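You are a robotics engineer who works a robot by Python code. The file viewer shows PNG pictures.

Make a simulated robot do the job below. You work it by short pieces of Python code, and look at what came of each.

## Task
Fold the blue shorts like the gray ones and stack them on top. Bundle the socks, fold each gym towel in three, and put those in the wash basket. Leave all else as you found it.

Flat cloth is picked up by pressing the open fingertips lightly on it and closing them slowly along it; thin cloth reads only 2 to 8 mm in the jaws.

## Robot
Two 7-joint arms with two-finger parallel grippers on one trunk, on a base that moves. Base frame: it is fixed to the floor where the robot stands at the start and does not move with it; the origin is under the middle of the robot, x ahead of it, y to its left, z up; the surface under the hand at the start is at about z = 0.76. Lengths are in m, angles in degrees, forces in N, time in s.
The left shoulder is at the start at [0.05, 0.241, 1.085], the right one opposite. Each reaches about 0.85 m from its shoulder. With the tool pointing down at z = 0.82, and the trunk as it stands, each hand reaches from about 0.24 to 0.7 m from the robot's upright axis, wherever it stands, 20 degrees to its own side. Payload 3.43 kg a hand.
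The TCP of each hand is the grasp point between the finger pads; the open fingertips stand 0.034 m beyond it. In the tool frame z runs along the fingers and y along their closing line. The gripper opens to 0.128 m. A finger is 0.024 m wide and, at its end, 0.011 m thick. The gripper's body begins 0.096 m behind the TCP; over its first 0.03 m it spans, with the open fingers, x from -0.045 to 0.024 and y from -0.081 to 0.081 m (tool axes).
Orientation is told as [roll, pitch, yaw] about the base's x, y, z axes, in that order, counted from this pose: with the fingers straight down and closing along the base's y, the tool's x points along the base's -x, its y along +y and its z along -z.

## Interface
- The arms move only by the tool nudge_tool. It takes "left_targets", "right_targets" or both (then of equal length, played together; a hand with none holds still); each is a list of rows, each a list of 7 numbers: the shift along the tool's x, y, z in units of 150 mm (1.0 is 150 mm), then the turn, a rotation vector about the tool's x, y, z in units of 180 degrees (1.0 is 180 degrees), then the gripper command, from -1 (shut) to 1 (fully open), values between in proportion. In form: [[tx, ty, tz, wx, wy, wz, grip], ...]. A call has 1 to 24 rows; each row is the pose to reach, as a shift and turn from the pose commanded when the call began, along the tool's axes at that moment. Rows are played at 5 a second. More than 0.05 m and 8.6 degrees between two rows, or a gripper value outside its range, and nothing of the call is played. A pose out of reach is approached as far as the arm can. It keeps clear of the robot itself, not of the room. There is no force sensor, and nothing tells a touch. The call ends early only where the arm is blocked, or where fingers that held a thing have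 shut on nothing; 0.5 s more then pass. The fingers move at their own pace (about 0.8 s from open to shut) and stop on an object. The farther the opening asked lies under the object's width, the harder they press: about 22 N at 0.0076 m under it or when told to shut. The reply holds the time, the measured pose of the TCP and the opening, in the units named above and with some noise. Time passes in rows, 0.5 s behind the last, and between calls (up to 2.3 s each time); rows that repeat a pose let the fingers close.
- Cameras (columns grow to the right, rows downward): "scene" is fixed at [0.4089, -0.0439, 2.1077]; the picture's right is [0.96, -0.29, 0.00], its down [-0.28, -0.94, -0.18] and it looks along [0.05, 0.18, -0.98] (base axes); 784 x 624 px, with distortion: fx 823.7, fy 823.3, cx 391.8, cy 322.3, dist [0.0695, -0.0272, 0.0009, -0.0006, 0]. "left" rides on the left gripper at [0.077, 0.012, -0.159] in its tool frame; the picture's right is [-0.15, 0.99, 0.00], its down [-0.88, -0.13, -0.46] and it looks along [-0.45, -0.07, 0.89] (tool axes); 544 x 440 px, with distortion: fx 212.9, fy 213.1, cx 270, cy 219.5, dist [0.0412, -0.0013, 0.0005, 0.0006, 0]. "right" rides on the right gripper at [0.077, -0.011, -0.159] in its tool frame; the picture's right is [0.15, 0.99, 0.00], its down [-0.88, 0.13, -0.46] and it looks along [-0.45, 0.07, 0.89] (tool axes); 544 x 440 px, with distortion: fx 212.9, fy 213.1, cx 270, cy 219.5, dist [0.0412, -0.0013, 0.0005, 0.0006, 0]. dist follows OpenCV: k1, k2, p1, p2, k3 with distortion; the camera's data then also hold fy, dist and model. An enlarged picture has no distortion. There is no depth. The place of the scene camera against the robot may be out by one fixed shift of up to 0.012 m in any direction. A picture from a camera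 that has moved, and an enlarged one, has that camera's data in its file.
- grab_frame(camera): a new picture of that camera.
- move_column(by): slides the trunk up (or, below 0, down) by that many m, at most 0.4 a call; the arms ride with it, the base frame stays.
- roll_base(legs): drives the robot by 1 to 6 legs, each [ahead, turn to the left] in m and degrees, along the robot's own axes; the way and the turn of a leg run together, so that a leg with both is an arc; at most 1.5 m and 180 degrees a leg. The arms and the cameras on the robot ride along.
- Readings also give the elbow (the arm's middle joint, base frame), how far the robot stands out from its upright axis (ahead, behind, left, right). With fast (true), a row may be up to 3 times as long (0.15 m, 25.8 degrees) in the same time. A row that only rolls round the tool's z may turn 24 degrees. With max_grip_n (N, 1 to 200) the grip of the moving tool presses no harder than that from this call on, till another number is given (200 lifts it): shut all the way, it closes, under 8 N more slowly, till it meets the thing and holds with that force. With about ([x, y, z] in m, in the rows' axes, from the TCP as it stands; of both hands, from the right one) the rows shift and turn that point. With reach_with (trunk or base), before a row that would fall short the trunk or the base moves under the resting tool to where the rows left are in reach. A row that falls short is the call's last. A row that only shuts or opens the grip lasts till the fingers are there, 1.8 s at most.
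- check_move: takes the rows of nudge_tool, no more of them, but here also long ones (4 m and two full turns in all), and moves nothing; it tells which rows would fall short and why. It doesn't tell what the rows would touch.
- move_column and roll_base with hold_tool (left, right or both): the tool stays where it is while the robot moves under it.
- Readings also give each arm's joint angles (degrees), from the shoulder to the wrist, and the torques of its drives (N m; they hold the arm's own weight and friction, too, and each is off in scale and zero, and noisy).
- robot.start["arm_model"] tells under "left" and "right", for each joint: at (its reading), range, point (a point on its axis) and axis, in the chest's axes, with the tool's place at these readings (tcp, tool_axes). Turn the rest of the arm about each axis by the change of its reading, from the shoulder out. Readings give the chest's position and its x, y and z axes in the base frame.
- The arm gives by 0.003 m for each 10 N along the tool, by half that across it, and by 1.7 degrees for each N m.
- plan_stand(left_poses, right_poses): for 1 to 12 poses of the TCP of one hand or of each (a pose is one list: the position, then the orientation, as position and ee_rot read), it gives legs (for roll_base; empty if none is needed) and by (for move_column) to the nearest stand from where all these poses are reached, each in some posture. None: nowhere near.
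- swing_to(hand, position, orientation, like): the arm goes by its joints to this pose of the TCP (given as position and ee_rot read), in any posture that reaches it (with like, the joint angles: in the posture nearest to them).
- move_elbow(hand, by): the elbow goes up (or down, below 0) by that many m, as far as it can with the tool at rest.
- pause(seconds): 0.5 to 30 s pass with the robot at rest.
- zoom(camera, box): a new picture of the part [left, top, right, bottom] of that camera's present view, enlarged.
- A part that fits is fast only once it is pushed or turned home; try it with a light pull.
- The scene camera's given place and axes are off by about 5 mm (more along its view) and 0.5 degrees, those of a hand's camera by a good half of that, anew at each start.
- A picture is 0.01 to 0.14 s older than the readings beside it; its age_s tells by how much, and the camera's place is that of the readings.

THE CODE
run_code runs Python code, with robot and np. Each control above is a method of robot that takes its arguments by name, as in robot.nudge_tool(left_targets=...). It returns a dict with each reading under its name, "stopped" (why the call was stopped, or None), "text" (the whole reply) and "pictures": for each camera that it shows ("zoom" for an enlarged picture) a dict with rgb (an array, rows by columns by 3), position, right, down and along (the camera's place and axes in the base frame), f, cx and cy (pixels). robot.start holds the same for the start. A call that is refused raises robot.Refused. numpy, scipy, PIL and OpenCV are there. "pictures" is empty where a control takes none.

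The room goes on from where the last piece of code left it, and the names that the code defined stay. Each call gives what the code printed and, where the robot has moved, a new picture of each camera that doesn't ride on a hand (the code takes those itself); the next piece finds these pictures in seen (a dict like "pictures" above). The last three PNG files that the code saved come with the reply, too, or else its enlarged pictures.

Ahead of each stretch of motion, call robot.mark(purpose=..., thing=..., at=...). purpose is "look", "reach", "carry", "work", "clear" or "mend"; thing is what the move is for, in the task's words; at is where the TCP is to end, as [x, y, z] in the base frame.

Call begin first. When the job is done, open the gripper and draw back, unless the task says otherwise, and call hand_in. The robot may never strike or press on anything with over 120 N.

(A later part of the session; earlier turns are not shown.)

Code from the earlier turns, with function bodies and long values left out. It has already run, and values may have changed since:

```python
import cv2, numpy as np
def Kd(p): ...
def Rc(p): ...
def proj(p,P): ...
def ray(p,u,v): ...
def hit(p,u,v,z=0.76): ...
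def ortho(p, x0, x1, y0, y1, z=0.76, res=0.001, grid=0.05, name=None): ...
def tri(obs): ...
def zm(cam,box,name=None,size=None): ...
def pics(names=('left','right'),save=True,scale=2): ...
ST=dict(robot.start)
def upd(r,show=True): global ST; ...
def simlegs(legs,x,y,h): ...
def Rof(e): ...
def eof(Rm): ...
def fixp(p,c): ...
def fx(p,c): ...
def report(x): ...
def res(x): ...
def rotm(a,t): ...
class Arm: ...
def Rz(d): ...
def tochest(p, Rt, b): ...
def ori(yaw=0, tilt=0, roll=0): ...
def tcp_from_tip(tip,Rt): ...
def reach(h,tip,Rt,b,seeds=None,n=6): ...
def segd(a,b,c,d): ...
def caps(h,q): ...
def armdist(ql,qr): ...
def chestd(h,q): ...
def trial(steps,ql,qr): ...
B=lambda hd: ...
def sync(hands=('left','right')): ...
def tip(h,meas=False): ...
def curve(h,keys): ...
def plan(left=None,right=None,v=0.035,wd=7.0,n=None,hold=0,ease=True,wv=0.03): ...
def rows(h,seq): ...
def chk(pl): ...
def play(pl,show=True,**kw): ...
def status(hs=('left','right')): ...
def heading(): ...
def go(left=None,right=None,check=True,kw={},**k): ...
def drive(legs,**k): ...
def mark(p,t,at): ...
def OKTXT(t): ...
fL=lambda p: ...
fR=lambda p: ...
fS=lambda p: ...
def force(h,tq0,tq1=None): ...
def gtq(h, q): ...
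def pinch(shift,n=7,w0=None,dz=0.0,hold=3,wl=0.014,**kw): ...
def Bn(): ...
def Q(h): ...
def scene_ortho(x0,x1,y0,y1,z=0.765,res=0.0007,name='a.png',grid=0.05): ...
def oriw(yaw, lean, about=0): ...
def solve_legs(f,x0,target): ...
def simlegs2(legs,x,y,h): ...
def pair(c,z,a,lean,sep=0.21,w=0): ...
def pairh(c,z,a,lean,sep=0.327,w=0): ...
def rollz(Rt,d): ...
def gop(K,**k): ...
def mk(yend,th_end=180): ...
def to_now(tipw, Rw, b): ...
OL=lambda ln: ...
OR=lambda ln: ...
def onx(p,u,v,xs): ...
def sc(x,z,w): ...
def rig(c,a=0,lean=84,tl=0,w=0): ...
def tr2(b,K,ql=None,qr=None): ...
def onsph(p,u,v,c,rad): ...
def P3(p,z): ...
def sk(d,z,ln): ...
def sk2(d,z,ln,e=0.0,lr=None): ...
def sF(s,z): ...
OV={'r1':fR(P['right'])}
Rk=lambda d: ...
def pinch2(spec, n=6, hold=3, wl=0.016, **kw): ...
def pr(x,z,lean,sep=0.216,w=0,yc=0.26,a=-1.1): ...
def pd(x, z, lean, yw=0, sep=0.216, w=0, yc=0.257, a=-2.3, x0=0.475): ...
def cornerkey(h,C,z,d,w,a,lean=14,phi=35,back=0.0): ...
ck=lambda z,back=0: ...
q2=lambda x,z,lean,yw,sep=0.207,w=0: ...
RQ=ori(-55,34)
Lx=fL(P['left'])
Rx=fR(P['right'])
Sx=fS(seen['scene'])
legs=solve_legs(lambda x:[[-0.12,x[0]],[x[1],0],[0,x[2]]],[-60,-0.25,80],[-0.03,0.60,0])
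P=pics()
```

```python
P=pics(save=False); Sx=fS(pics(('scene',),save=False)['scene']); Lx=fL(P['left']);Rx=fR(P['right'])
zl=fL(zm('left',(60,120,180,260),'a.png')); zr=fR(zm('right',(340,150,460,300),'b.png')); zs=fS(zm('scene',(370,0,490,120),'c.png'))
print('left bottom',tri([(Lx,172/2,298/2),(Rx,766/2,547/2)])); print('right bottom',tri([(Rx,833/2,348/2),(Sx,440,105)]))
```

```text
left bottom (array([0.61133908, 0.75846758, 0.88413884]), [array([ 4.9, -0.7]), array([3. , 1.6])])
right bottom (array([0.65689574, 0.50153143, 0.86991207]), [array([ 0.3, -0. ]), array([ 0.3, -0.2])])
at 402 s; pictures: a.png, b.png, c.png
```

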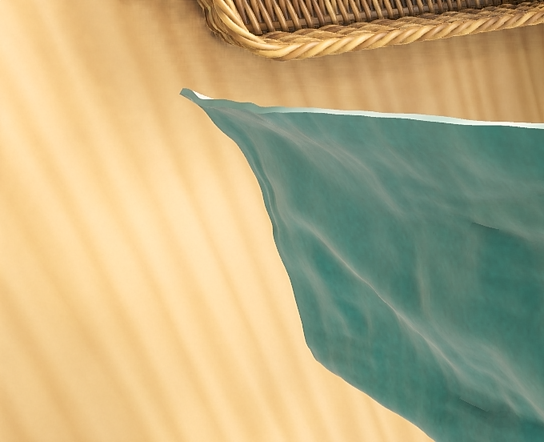

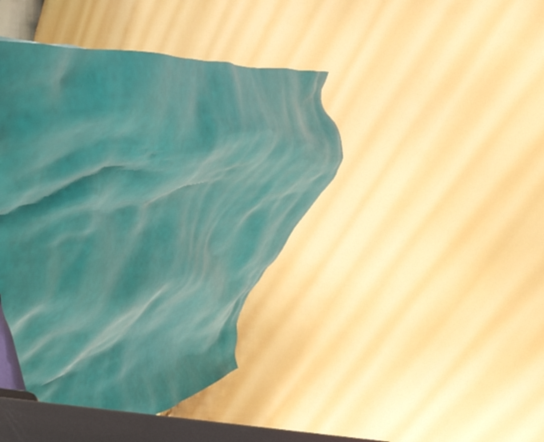

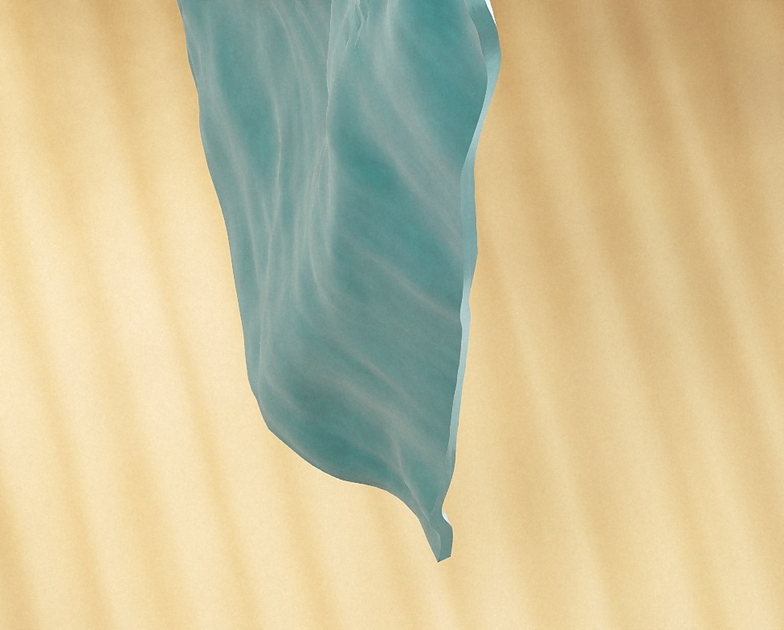

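```python
def pt(x,z,lean,yc=0.592):
    L,R_=pr(x,z,lean,sep=0.207,yc=yc); return (L[0]+[0,0,-0.007],L[1],0),(R_[0]+[0,0,0.007],R_[1],0)
mark('work','teal gym towel',[0.32,0.595,0.92])
gop([pt(0.65,1.285,58),pt(0.668,1.245,61)],v=0.02)
gop([pt(0.648,1.208,59),pt(0.605,1.183,55),pt(0.465,1.04,38,0.596),pt(0.328,0.895,13,0.60)],v=0.025)
P=pics()
Z=scene_ortho(0.28,0.75,0.38,0.80,z=0.763,res=0.0006,name='a.png')
```

```text
left tip [0.6697 0.6908 1.2375] err mm [-0.3 -0.5 -0.5] rot [61.0, -0.1, -91.1] w 0.0042 q [114, 19, -77, 75, 57, -79, -36] tq [15.38, 1.21, 4.86, -1.71, -1.02, 0.65, 0.01]
right tip [0.6661 0.485  1.2516] err mm [ 0.1  0.6 -0.4] rot [-61.0, 0.2, 89.1] w 0.0043 q [134, 22, -107, 77, 78, -66, -28] tq [13.74, 1.15, 5.86, -3.63, -0.95, 0.28, 0.02]
t 403.3 chest [-0.0277, 0.5937, 1.1138] hd 1.2
left tip [0.3298 0.7053 0.8882] err mm [-0.1 -0.5  0.2] rot [13.0, -0.1, -91.1] w 0.004 q [91, 36, -82, 132, 83, -96, 3] tq [11.41, -0.06, 4.55, -0.74, -0.12, -0.18, -0.07]
right tip [0.3256 0.4989 0.9022] err mm [-0.4  0.   0.2] rot [-12.8, 0.0, 89.0] w 0.0043 q [124, 31, -111, 132, 97, -72, 9] tq [9.69, 0.07, 5.31, -1.92, -0.04, -0.22, 0.03]
t 408.3 chest [-0.0277, 0.5937, 1.1135] hd 1.2
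at 409 s; pictures: scene, left.png, right.png, a.png
```

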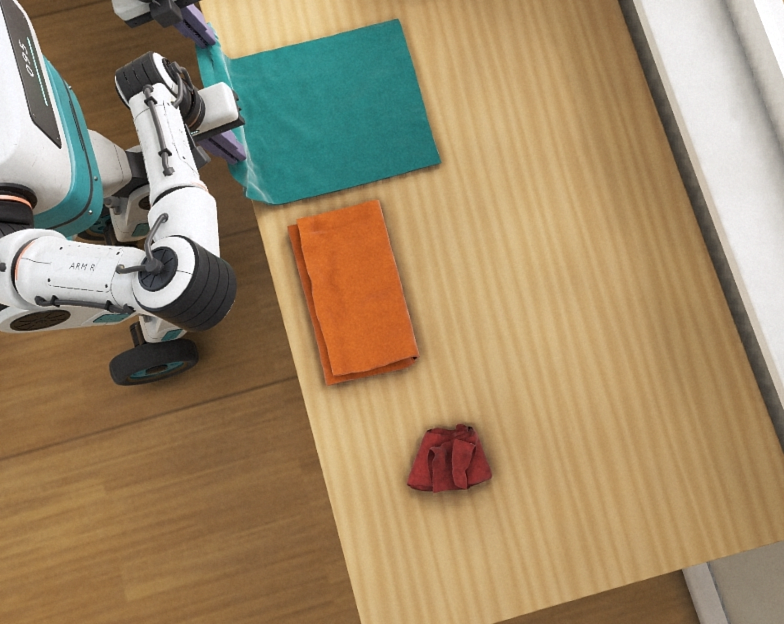

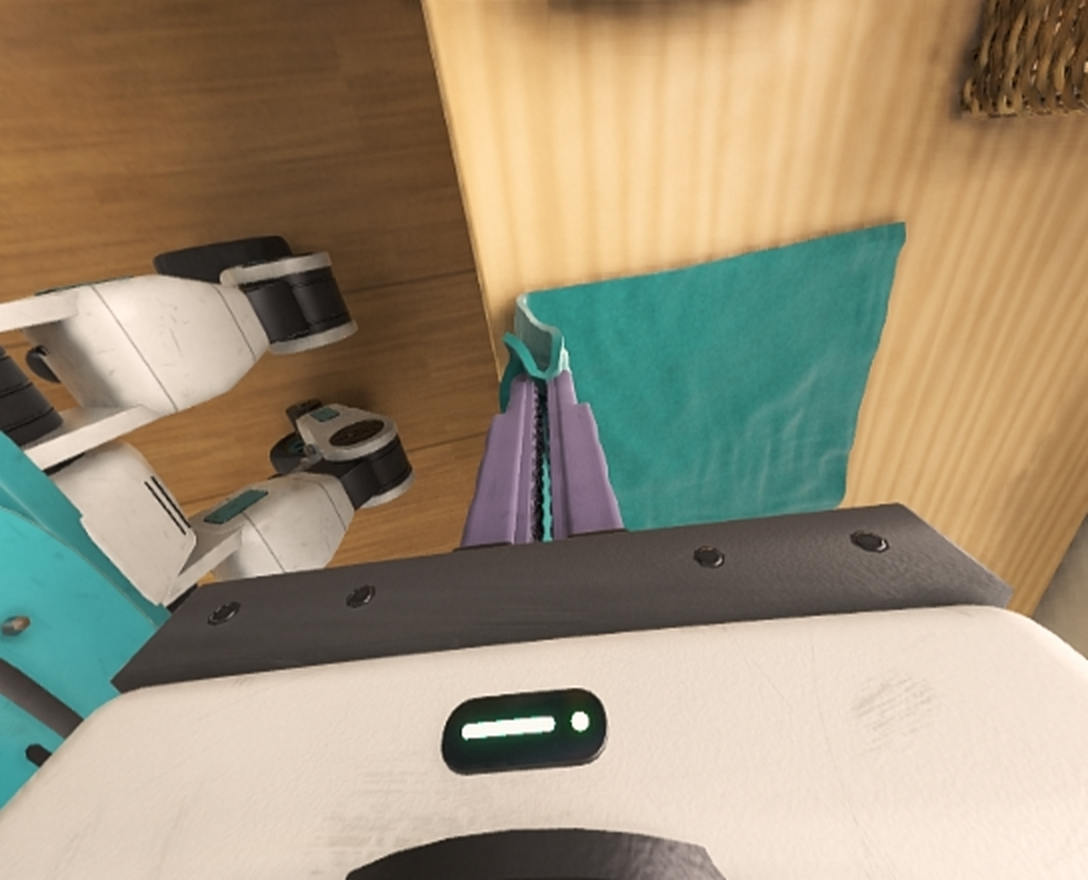

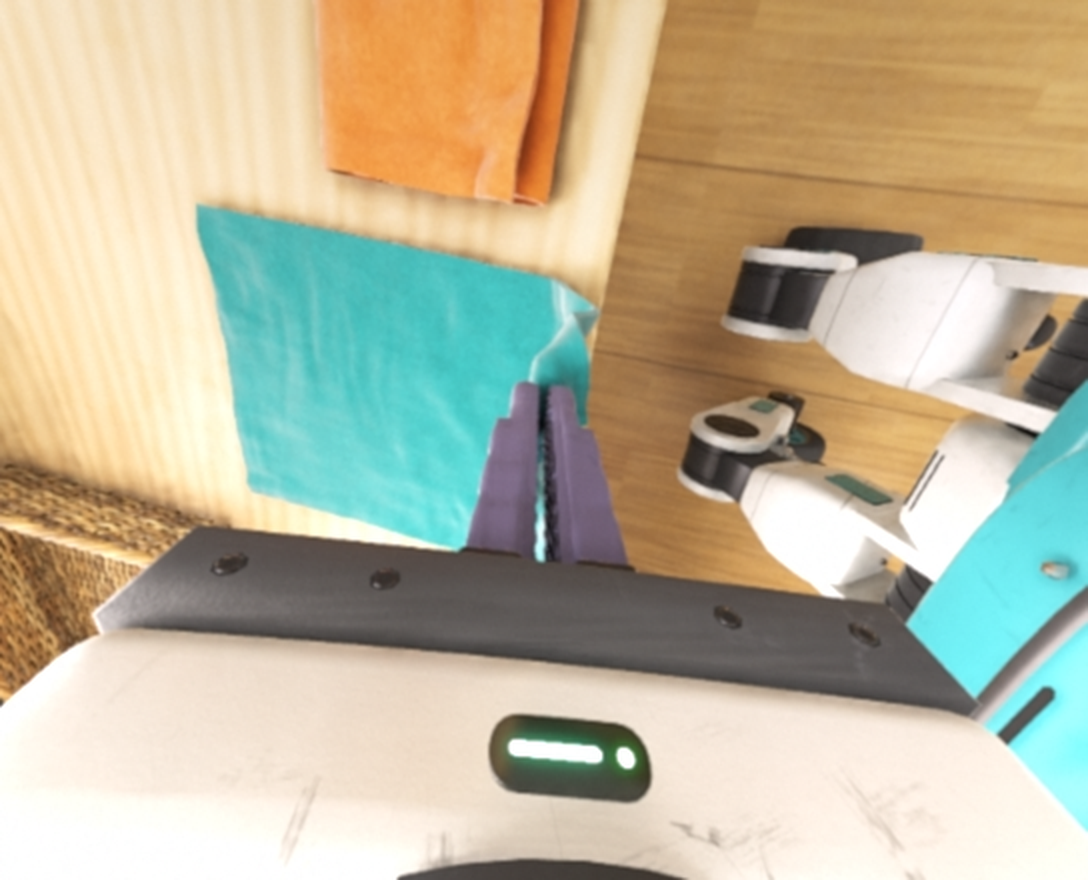

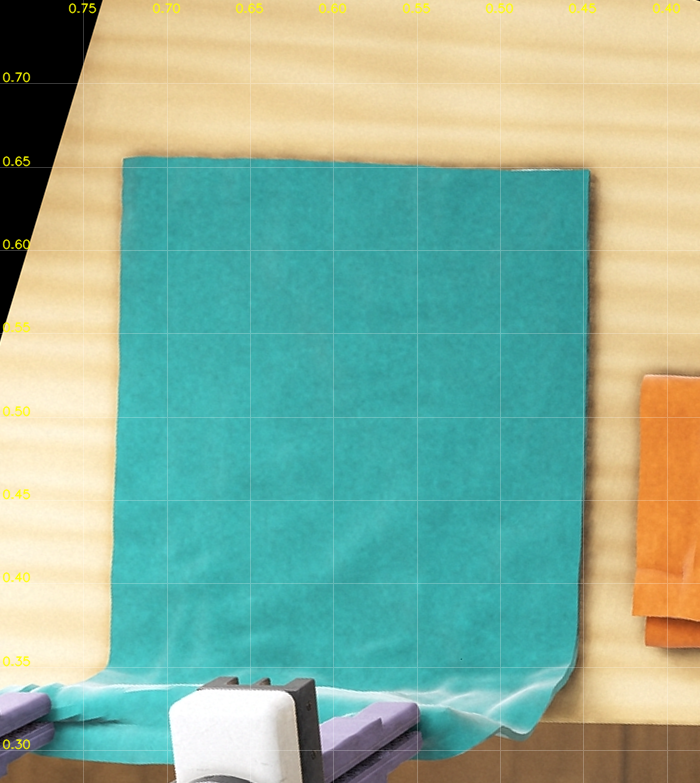

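```python
def qt(x,z,lean,yw,sep=0.207,w=0,dx=0.0,dz=0.0):
    L,R_=pd(x,z,lean,yw,sep,w,yc=0.60,a=-1.4,x0=0.45); return (L[0]+[-dx,0,-dz],L[1],w),(R_[0]+[dx,0,dz],R_[1],w)
mark('work','teal gym towel',[0.465,0.60,0.808])
gop([qt(0.34,0.882,5,4,dz=0.006,dx=0.001),qt(0.374,0.86,-5,11,dz=0.005,dx=0.003),qt(0.422,0.817,-18,22,dz=0.003,dx=0.005),qt(0.451,0.779,-28,30,dx=0.0065)],v=0.018)
P=pics()
Z=scene_ortho(0.28,0.75,0.38,0.80,z=0.765,res=0.0006,name='a.png')
```

```text
left tip [0.4463 0.7036 0.7794] err mm [-0.7  0.1  0.4] rot [-27.9, -0.1, -61.5] w 0.0037 q [76, 20, -83, 58, 103, -97, -24] tq [16.69, 0.87, 4.35, 1.09, 0.35, -0.22, 0.06]
right tip [0.4556 0.4963 0.7793] err mm [ 0.6 -0.2  0.3] rot [27.8, 0.1, 58.8] w 0.0043 q [90, 20, -111, 59, 127, -84, -26] tq [16.0, 0.27, 6.17, -1.11, 0.31, -0.46, 0.12]
t 412.2 chest [-0.0278, 0.5937, 1.1134] hd 1.2
at 412 s; pictures: scene, left.png, right.png, a.png
```

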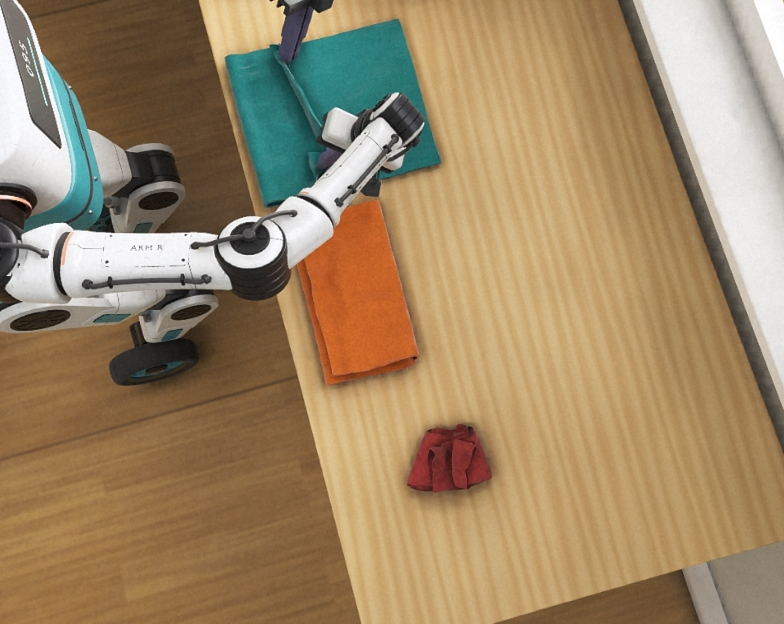

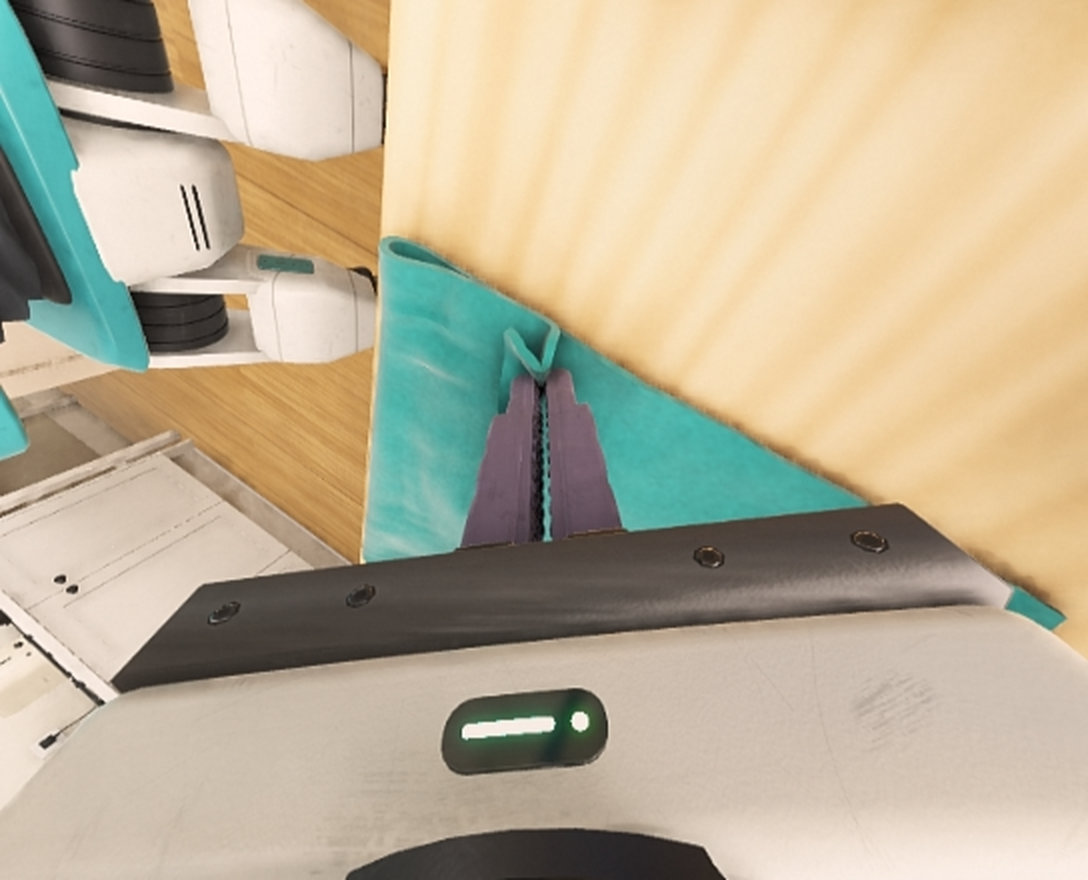

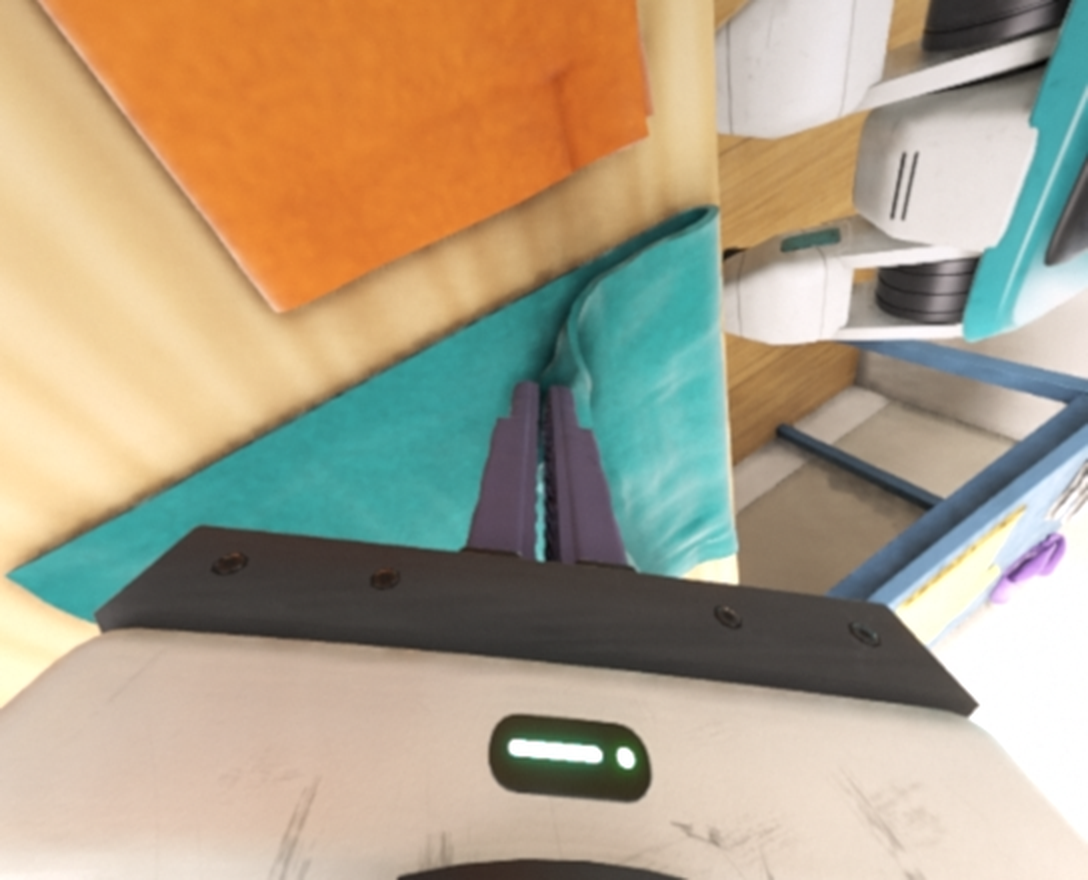

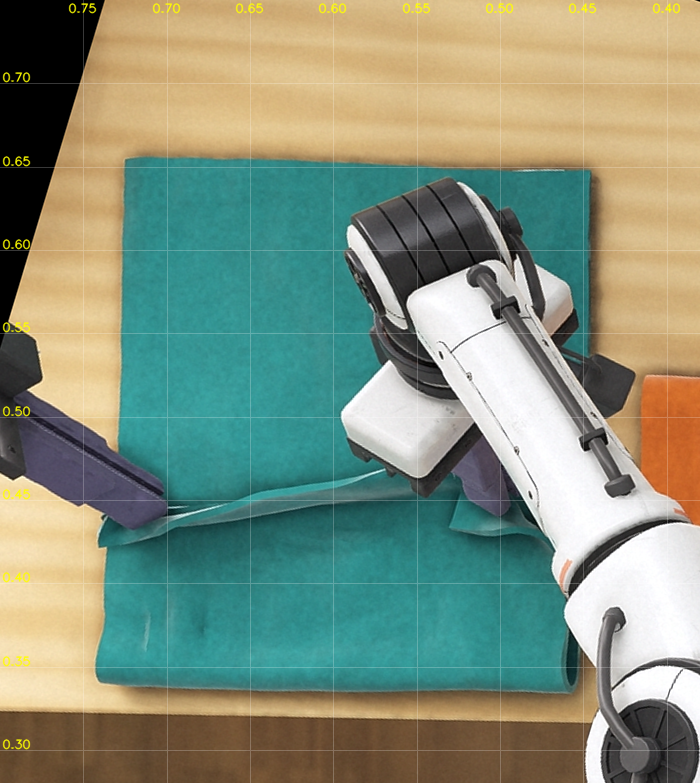

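```python
Lk=lambda x,y,z,ln,yw,w: (np.array([x,y,z]),oriw(-91.4+yw,ln,-1.4+yw),w)
Rk=lambda x,y,z,ln,yw,w: (np.array([x,y,z]),oriw(88.6-yw,ln,-1.4-yw),w)
gop([(Lk(0.446,0.700,0.774,-28,27,0),Rk(0.454,0.493,0.774,-28,33,0)),
     (Lk(0.452,0.701,0.777,-26,24,0.02),Rk(0.459,0.488,0.777,-26,36,0.02)),
     (Lk(0.48,0.707,0.775,-19,22,0.02),Rk(0.478,0.471,0.775,-19,39,0.02)),
     (Lk(0.508,0.714,0.775,-14,22,0.02),Rk(0.499,0.454,0.776,-14,40,0.02))],v=0.012,wv=0.008,ease=False)
FL=np.array([0.656,0.725]);FR=np.array([0.649,0.446]); aT=-1.4
ck=lambda z,back=0: (cornerkey('left',FL,z,0.016,0.034,aT,back=back),cornerkey('right',FR,z,0.016,0.034,aT,back=back))
mark('reach','teal gym towel',ck(0.797)[1][0])
gop([(Lk(0.54,0.716,0.80,-5,28,0.028),Rk(0.53,0.455,0.80,-5,38,0.028)),ck(0.80)],v=0.03)
P=pics()
Z=scene_ortho(0.28,0.75,0.38,0.80,z=0.765,res=0.0006,name='a.png')
```

```text
left tip [0.5075 0.7139 0.7751] err mm [-0.5 -0.1  0.1] rot [-14.2, -0.2, -69.4] w 0.0198 q [80, 14, -85, 52, 93, -93, -33] tq [17.35, 0.54, 4.27, 0.62, 0.29, -0.12, -0.01]
right tip [0.4989 0.454  0.7759] err mm [-0.1 -0.  -0.1] rot [14.1, 0.0, 48.6] w 0.0195 q [95, 25, -115, 68, 118, -74, -13] tq [16.3, 0.35, 5.65, -0.69, 0.28, -0.07, 0.15]
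t 414.7 chest [-0.0278, 0.5937, 1.1139] hd 1.2
left tip [0.6331 0.699  0.7995] err mm [-0.4 -0.5 -0.5] rot [0.0, -14.0, -56.5] w 0.0348 q [82, 10, -82, 39, 87, -76, -30] tq [18.28, 0.46, 3.47, 1.27, 0.07, 0.42, 0.04]
right tip [0.6271 0.4721 0.8001] err mm [-0.8 -0.4  0.1] rot [0.0, -13.5, 53.8] w 0.0325 q [94, 18, -112, 50, 112, -64, -24] tq [18.47, 1.06, 4.6, -0.91, 0.09, 0.24, 0.12]
t 416.7 chest [-0.0278, 0.5937, 1.1141] hd 1.2
at 417 s; pictures: scene, left.png, right.png, a.png
```

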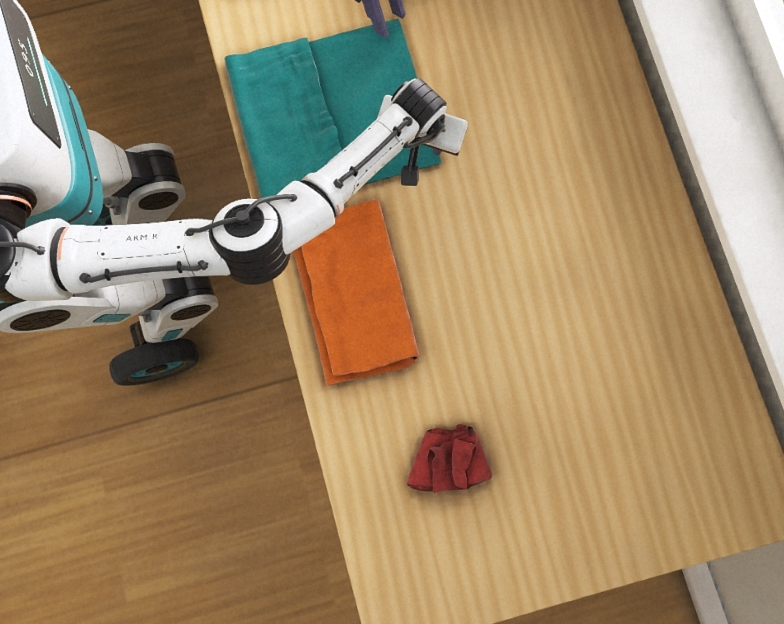

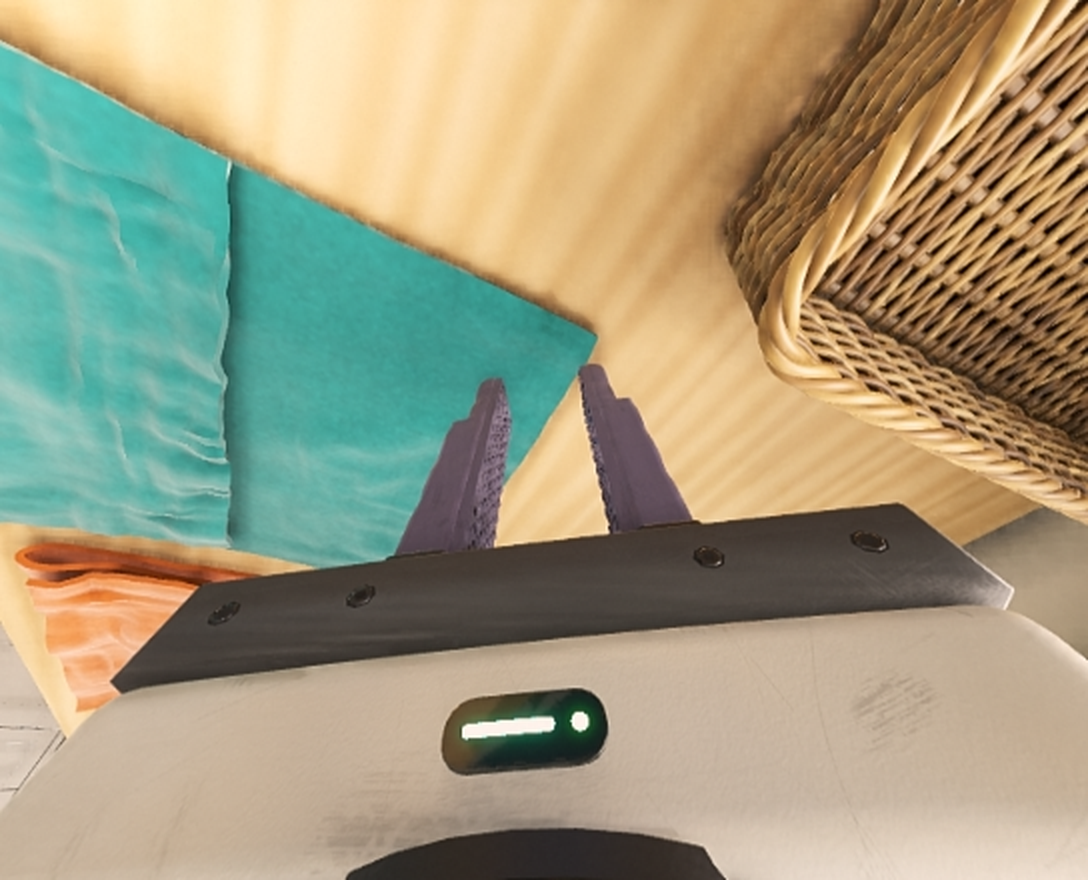

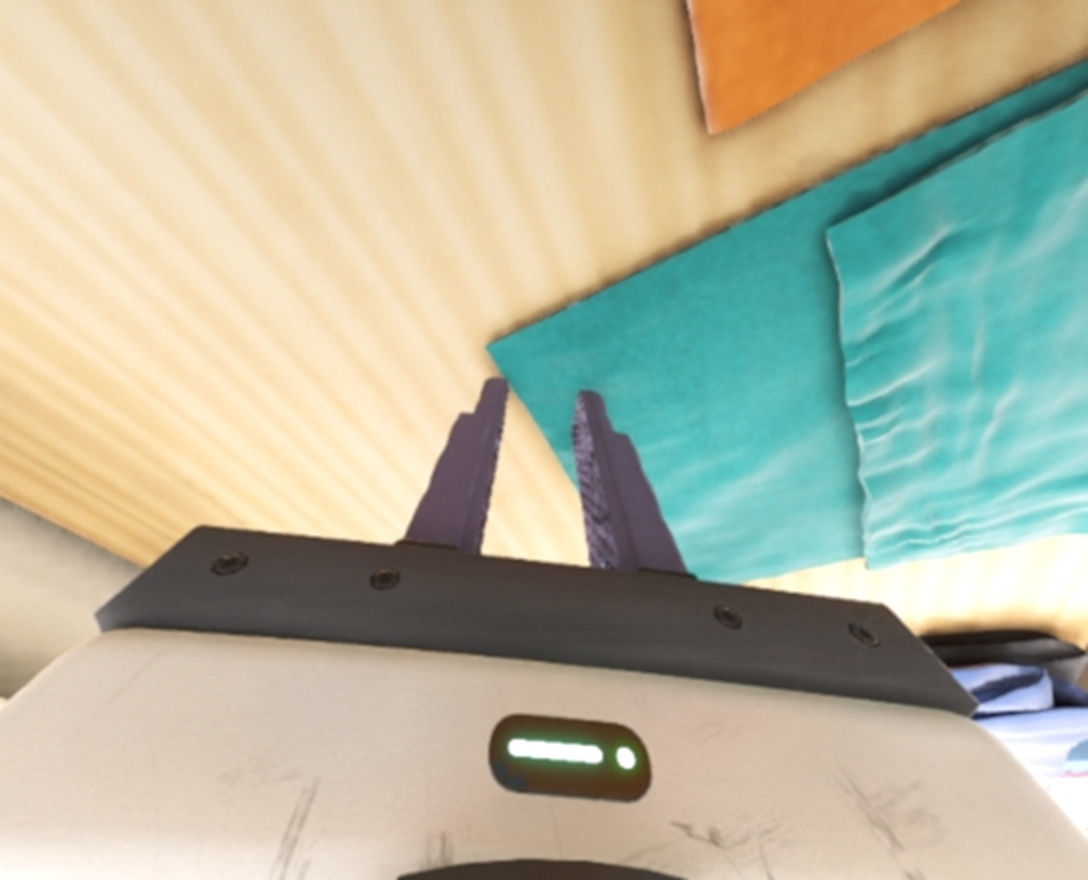

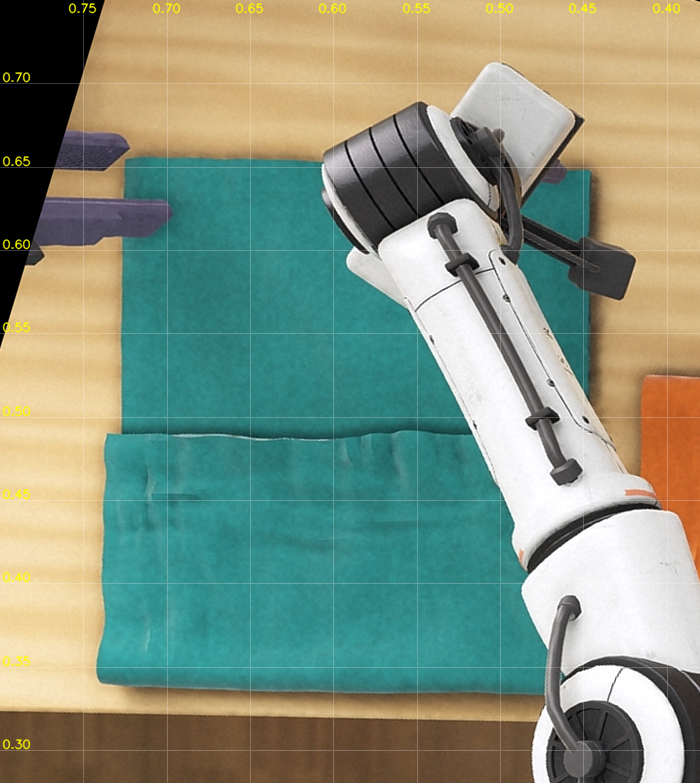

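```python
Lx=fL(P['left']);Rx=fR(P['right']); OV['l6']=Lx
FL=hit(Lx,597/2,335/2,0.763)[:2];FR=hit(Rx,486/2,346/2,0.763)[:2]; print(FL,FR)
gop([ck(0.778),ck(0.763)],v=0.014)
k=ck(0.763,0.011)
pinch2({'left':k[0][:2],'right':k[1][:2]},n=6,wl=0.014,max_grip_n=14)
P=pics()
```

```text
[0.65590989 0.72176748] [0.64796629 0.44793694]
left tip [0.6331 0.6957 0.766 ] err mm [-0.4 -0.6  3. ] rot [0.2, -14.2, -56.6] w 0.0319 q [79, 8, -82, 36, 86, -73, -31] tq [15.08, -0.44, 1.99, 1.14, 0.08, 0.42, 0.04]
right tip [0.6265 0.4747 0.7658] err mm [-0.3  0.3  2.8] rot [0.1, -14.1, 53.8] w 0.0325 q [91, 16, -114, 49, 113, -60, -25] tq [15.09, -0.39, 3.97, -1.39, -0.01, 0.17, 0.02]
t 418.6 chest [-0.0287, 0.5937, 1.1125] hd 1.2
left tip [0.6247 0.6895 0.7661] err mm [ 0.3 -0.7  3.1] rot [0.2, -14.4, -56.5] w 0.005 q [80, 10, -85, 42, 87, -72, -28] tq [15.08, 0.04, 2.64, 0.83, 0.25, -0.19, -0.02]
right tip [0.6186 0.4808 0.7663] err mm [ 0.6 -0.2  3.3] rot [-0.4, -14.4, 53.8] w 0.0 q [92, 18, -115, 54, 112, -58, -22] tq [14.41, 0.5, 4.32, -0.57, 0.12, -0.35, 0.05]
t 420.5 chest [-0.0284, 0.5937, 1.1132] hd 1.2
at 421 s; pictures: scene, left.png, right.png
```

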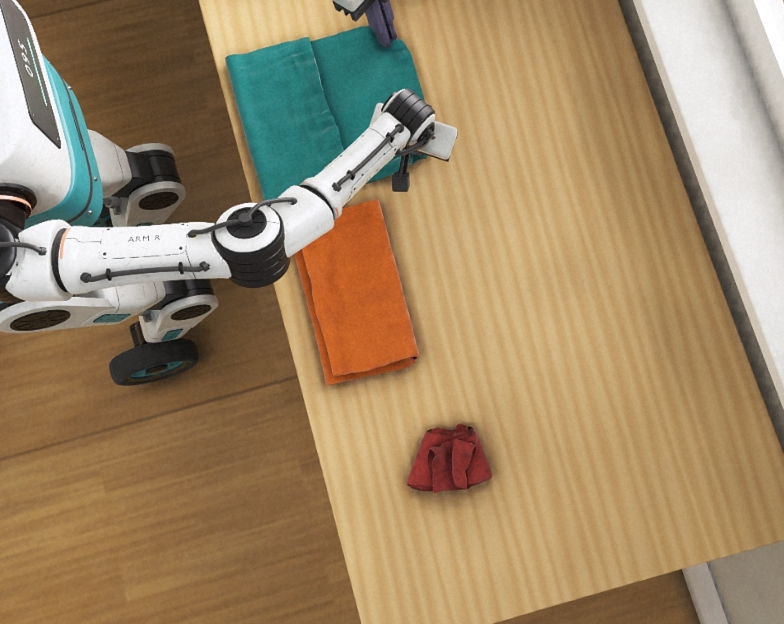

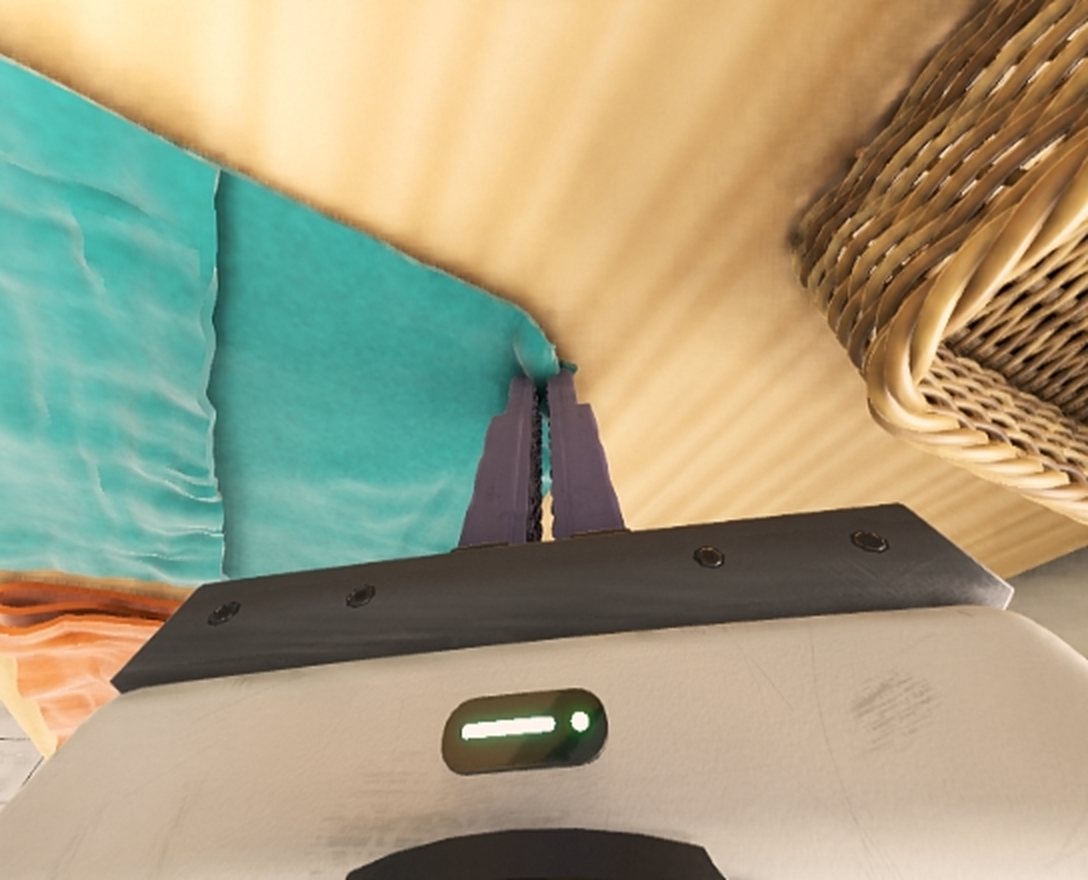

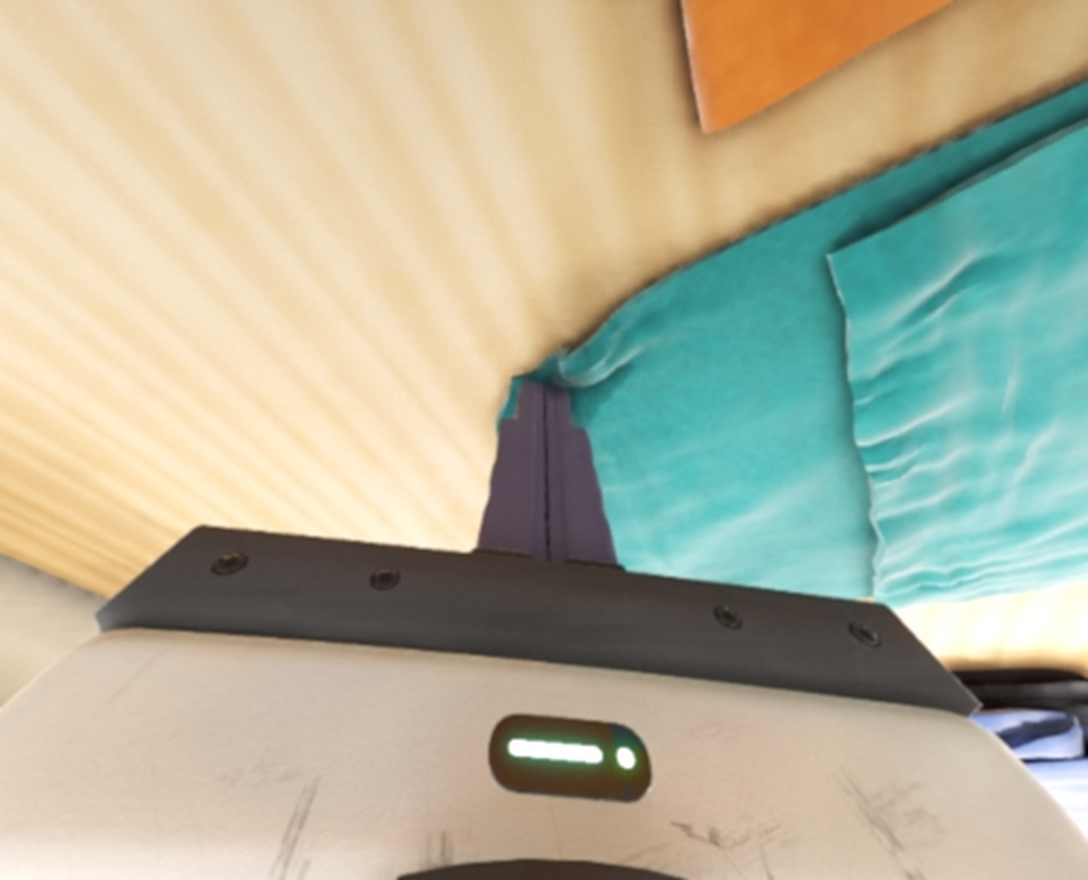

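```python
mark('mend','teal gym towel',[0.62,0.48,0.80])
go(right=[((0.620,0.479,0.772),ori(53.6,11),0.016),((0.623,0.479,0.783),ori(53.6,7),0.042)],v=0.01,wv=0.015,ease=False)
P=pics(('right',)); Rx=fR(P['right'])
ortho(Rx,0.56,0.68,0.42,0.54,z=0.764,res=0.0002,name='a.png',grid=0.02)
```

```text
right tip [0.6232 0.4786 0.7837] err mm [ 0.2 -0.4  0.7] rot [0.0, -6.9, 53.7] w 0.0418 q [92, 9, -114, 39, 113, -70, -26] tq [17.62, 0.1, 4.33, -1.21, 0.14, 0.02, 0.03]
t 422.3 chest [-0.0281, 0.5936, 1.1132] hd 1.2
at 422 s; pictures: scene, right.png, a.png
```

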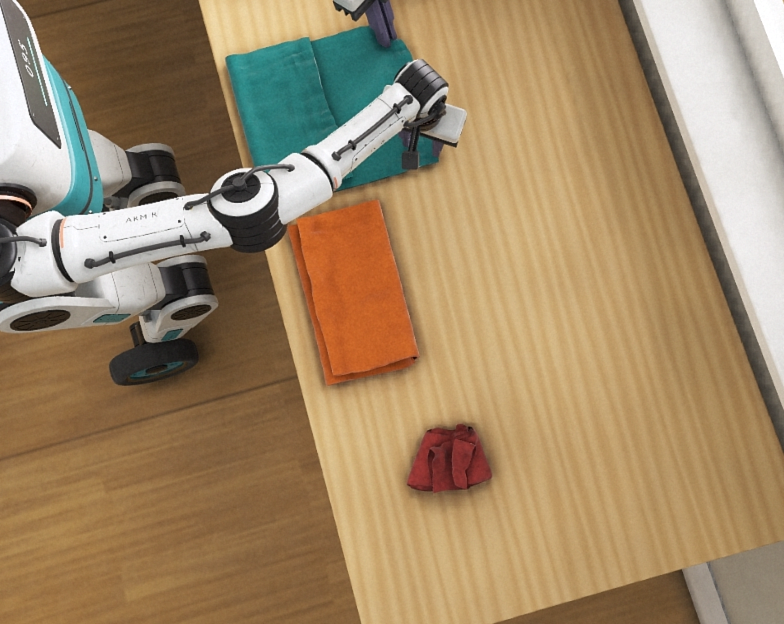

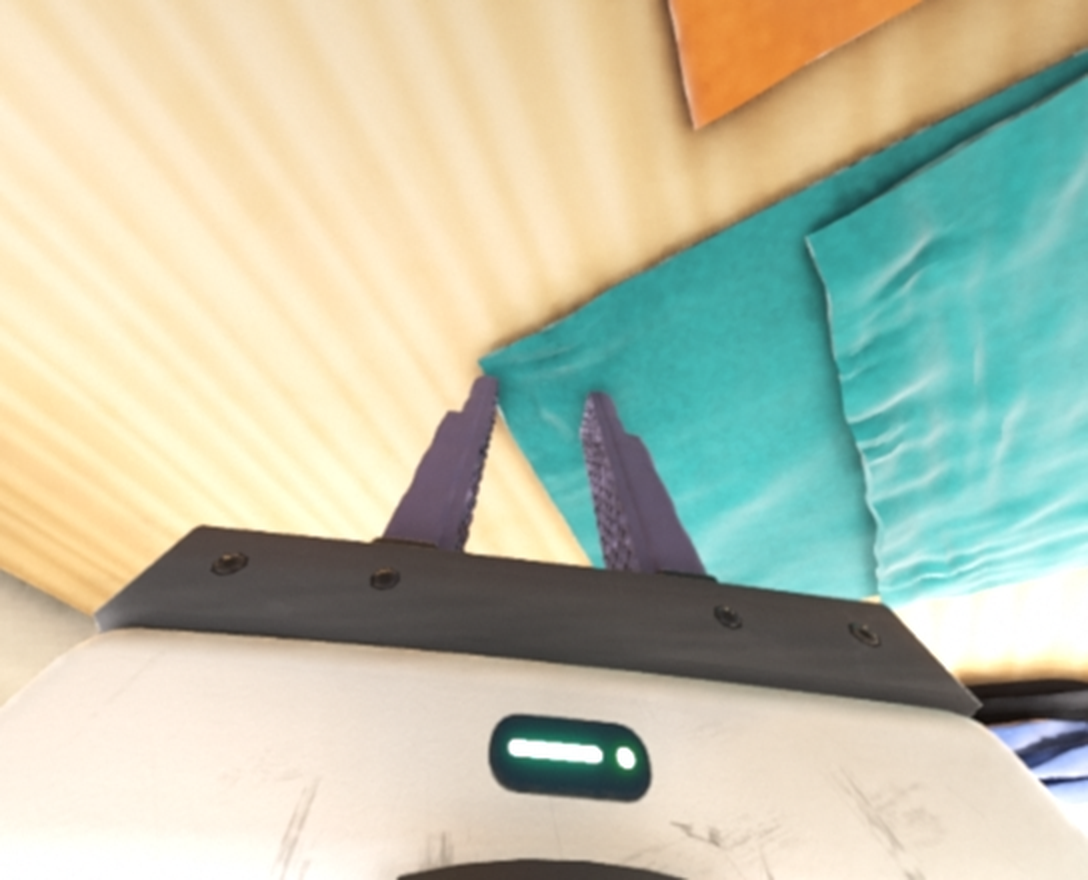

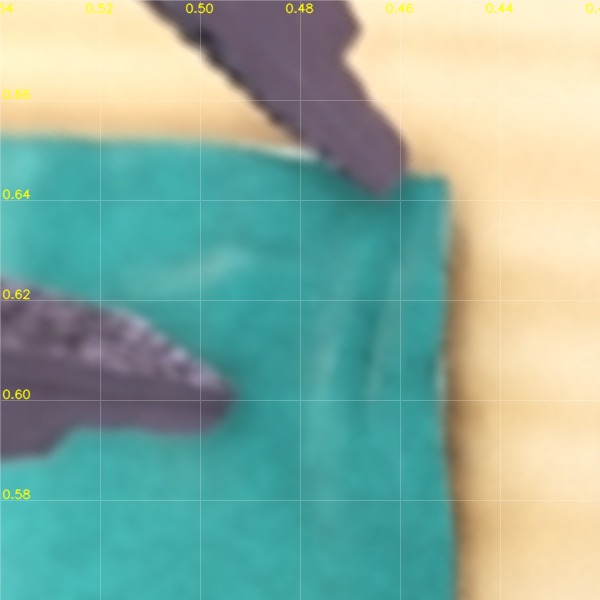

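```python
RQ=ori(53.6,4); e=np.array([0.805,-0.593,0]); c=np.array([0.6165,0.4775,0.761])
go(right=[(c+[0,0,0.009],RQ,0.042),(c,RQ,0.042)],v=0.008,ease=False)
pinch2({'right':(c-0.011*e,RQ)},n=7,wl=0.014)
P=pics(('right',))
```

```text
right tip [0.6167 0.4779 0.764 ] err mm [0.2 0.4 3. ] rot [-0.1, -3.9, 53.7] w 0.0418 q [89, 6, -115, 34, 112, -72, -27] tq [14.72, 1.88, 2.86, -1.02, -0.25, -0.03, 0.08]
t 423.3 chest [-0.0287, 0.5938, 1.1133] hd 1.2
right tip [0.6086 0.4842 0.7642] err mm [1.  0.2 3.2] rot [-0.1, -3.9, 53.9] w 0.0043 q [90, 7, -115, 39, 111, -71, -24] tq [15.39, 1.4, 3.18, -1.58, -0.17, -0.16, 0.07]
t 425.9 chest [-0.0285, 0.5938, 1.1132] hd 1.2
at 426 s; pictures: scene, right.png
```

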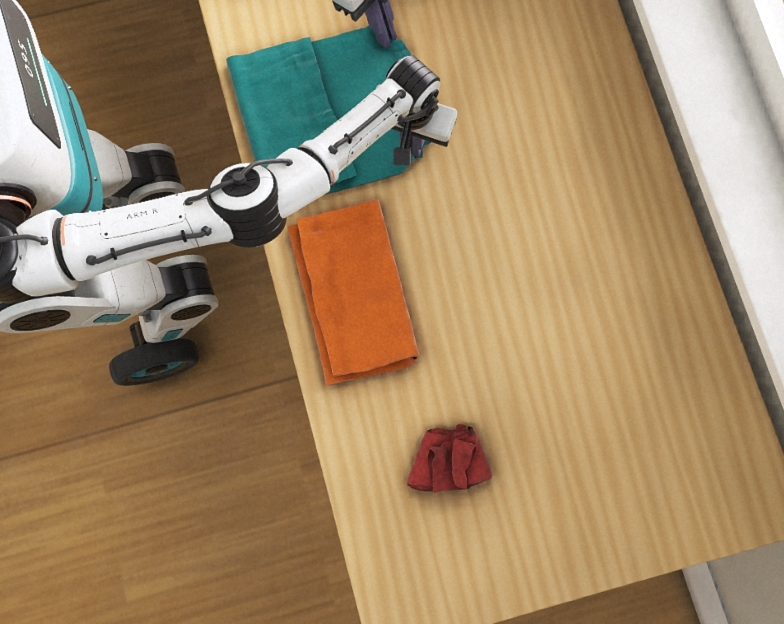

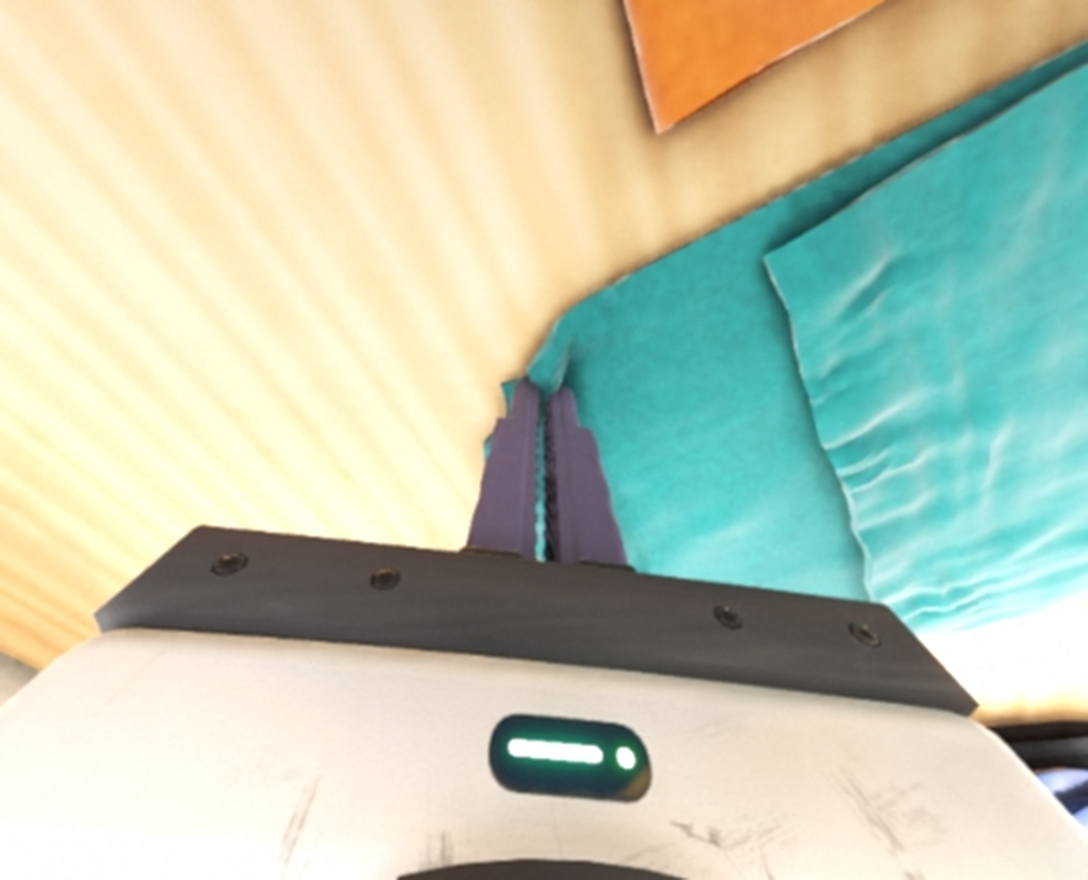

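```python
def q3(x,z,lean,yw,sep=0.206,w=0,f=0):
    L,R_=pd(x,z,lean,yw,sep,w,yc=0.586,a=-1.4,x0=0.617); dx=0.0055*f; return (L[0]+[dx,0,0],L[1],w),(R_[0]+[-dx,0,0],R_[1],w)
mark('work','teal gym towel',[0.375,0.592,0.81])
gop([q3(0.604,0.805,4,27,f=0.9),q3(0.568,0.848,10,15,f=0.5),q3(0.503,0.869,18,0),q3(0.438,0.843,26,-15,0.208,f=-0.8),q3(0.393,0.780,31,-30,0.211,f=-1.5)],v=0.022)
P=pics()
Z=scene_ortho(0.28,0.75,0.38,0.80,z=0.768,res=0.0006,name='a.png')
```

```text
left tip [0.3866 0.6962 0.7804] err mm [-0.7 -0.8  0.4] rot [31.1, -0.2, -121.4] w 0.005 q [81, 49, -104, 133, 43, -63, -26] tq [9.5, 1.7, 3.85, 1.05, -0.44, -0.27, -0.1]
right tip [0.3985 0.4863 0.7803] err mm [-0.2  0.3  0.3] rot [-30.9, -0.3, 118.5] w 0.0042 q [102, 45, -126, 134, 42, -53, -10] tq [9.83, -0.44, 5.09, 1.03, -0.26, -0.47, 0.08]
t 430.0 chest [-0.0278, 0.5937, 1.113] hd 1.2
at 430 s; pictures: scene, left.png, right.png, a.png
```

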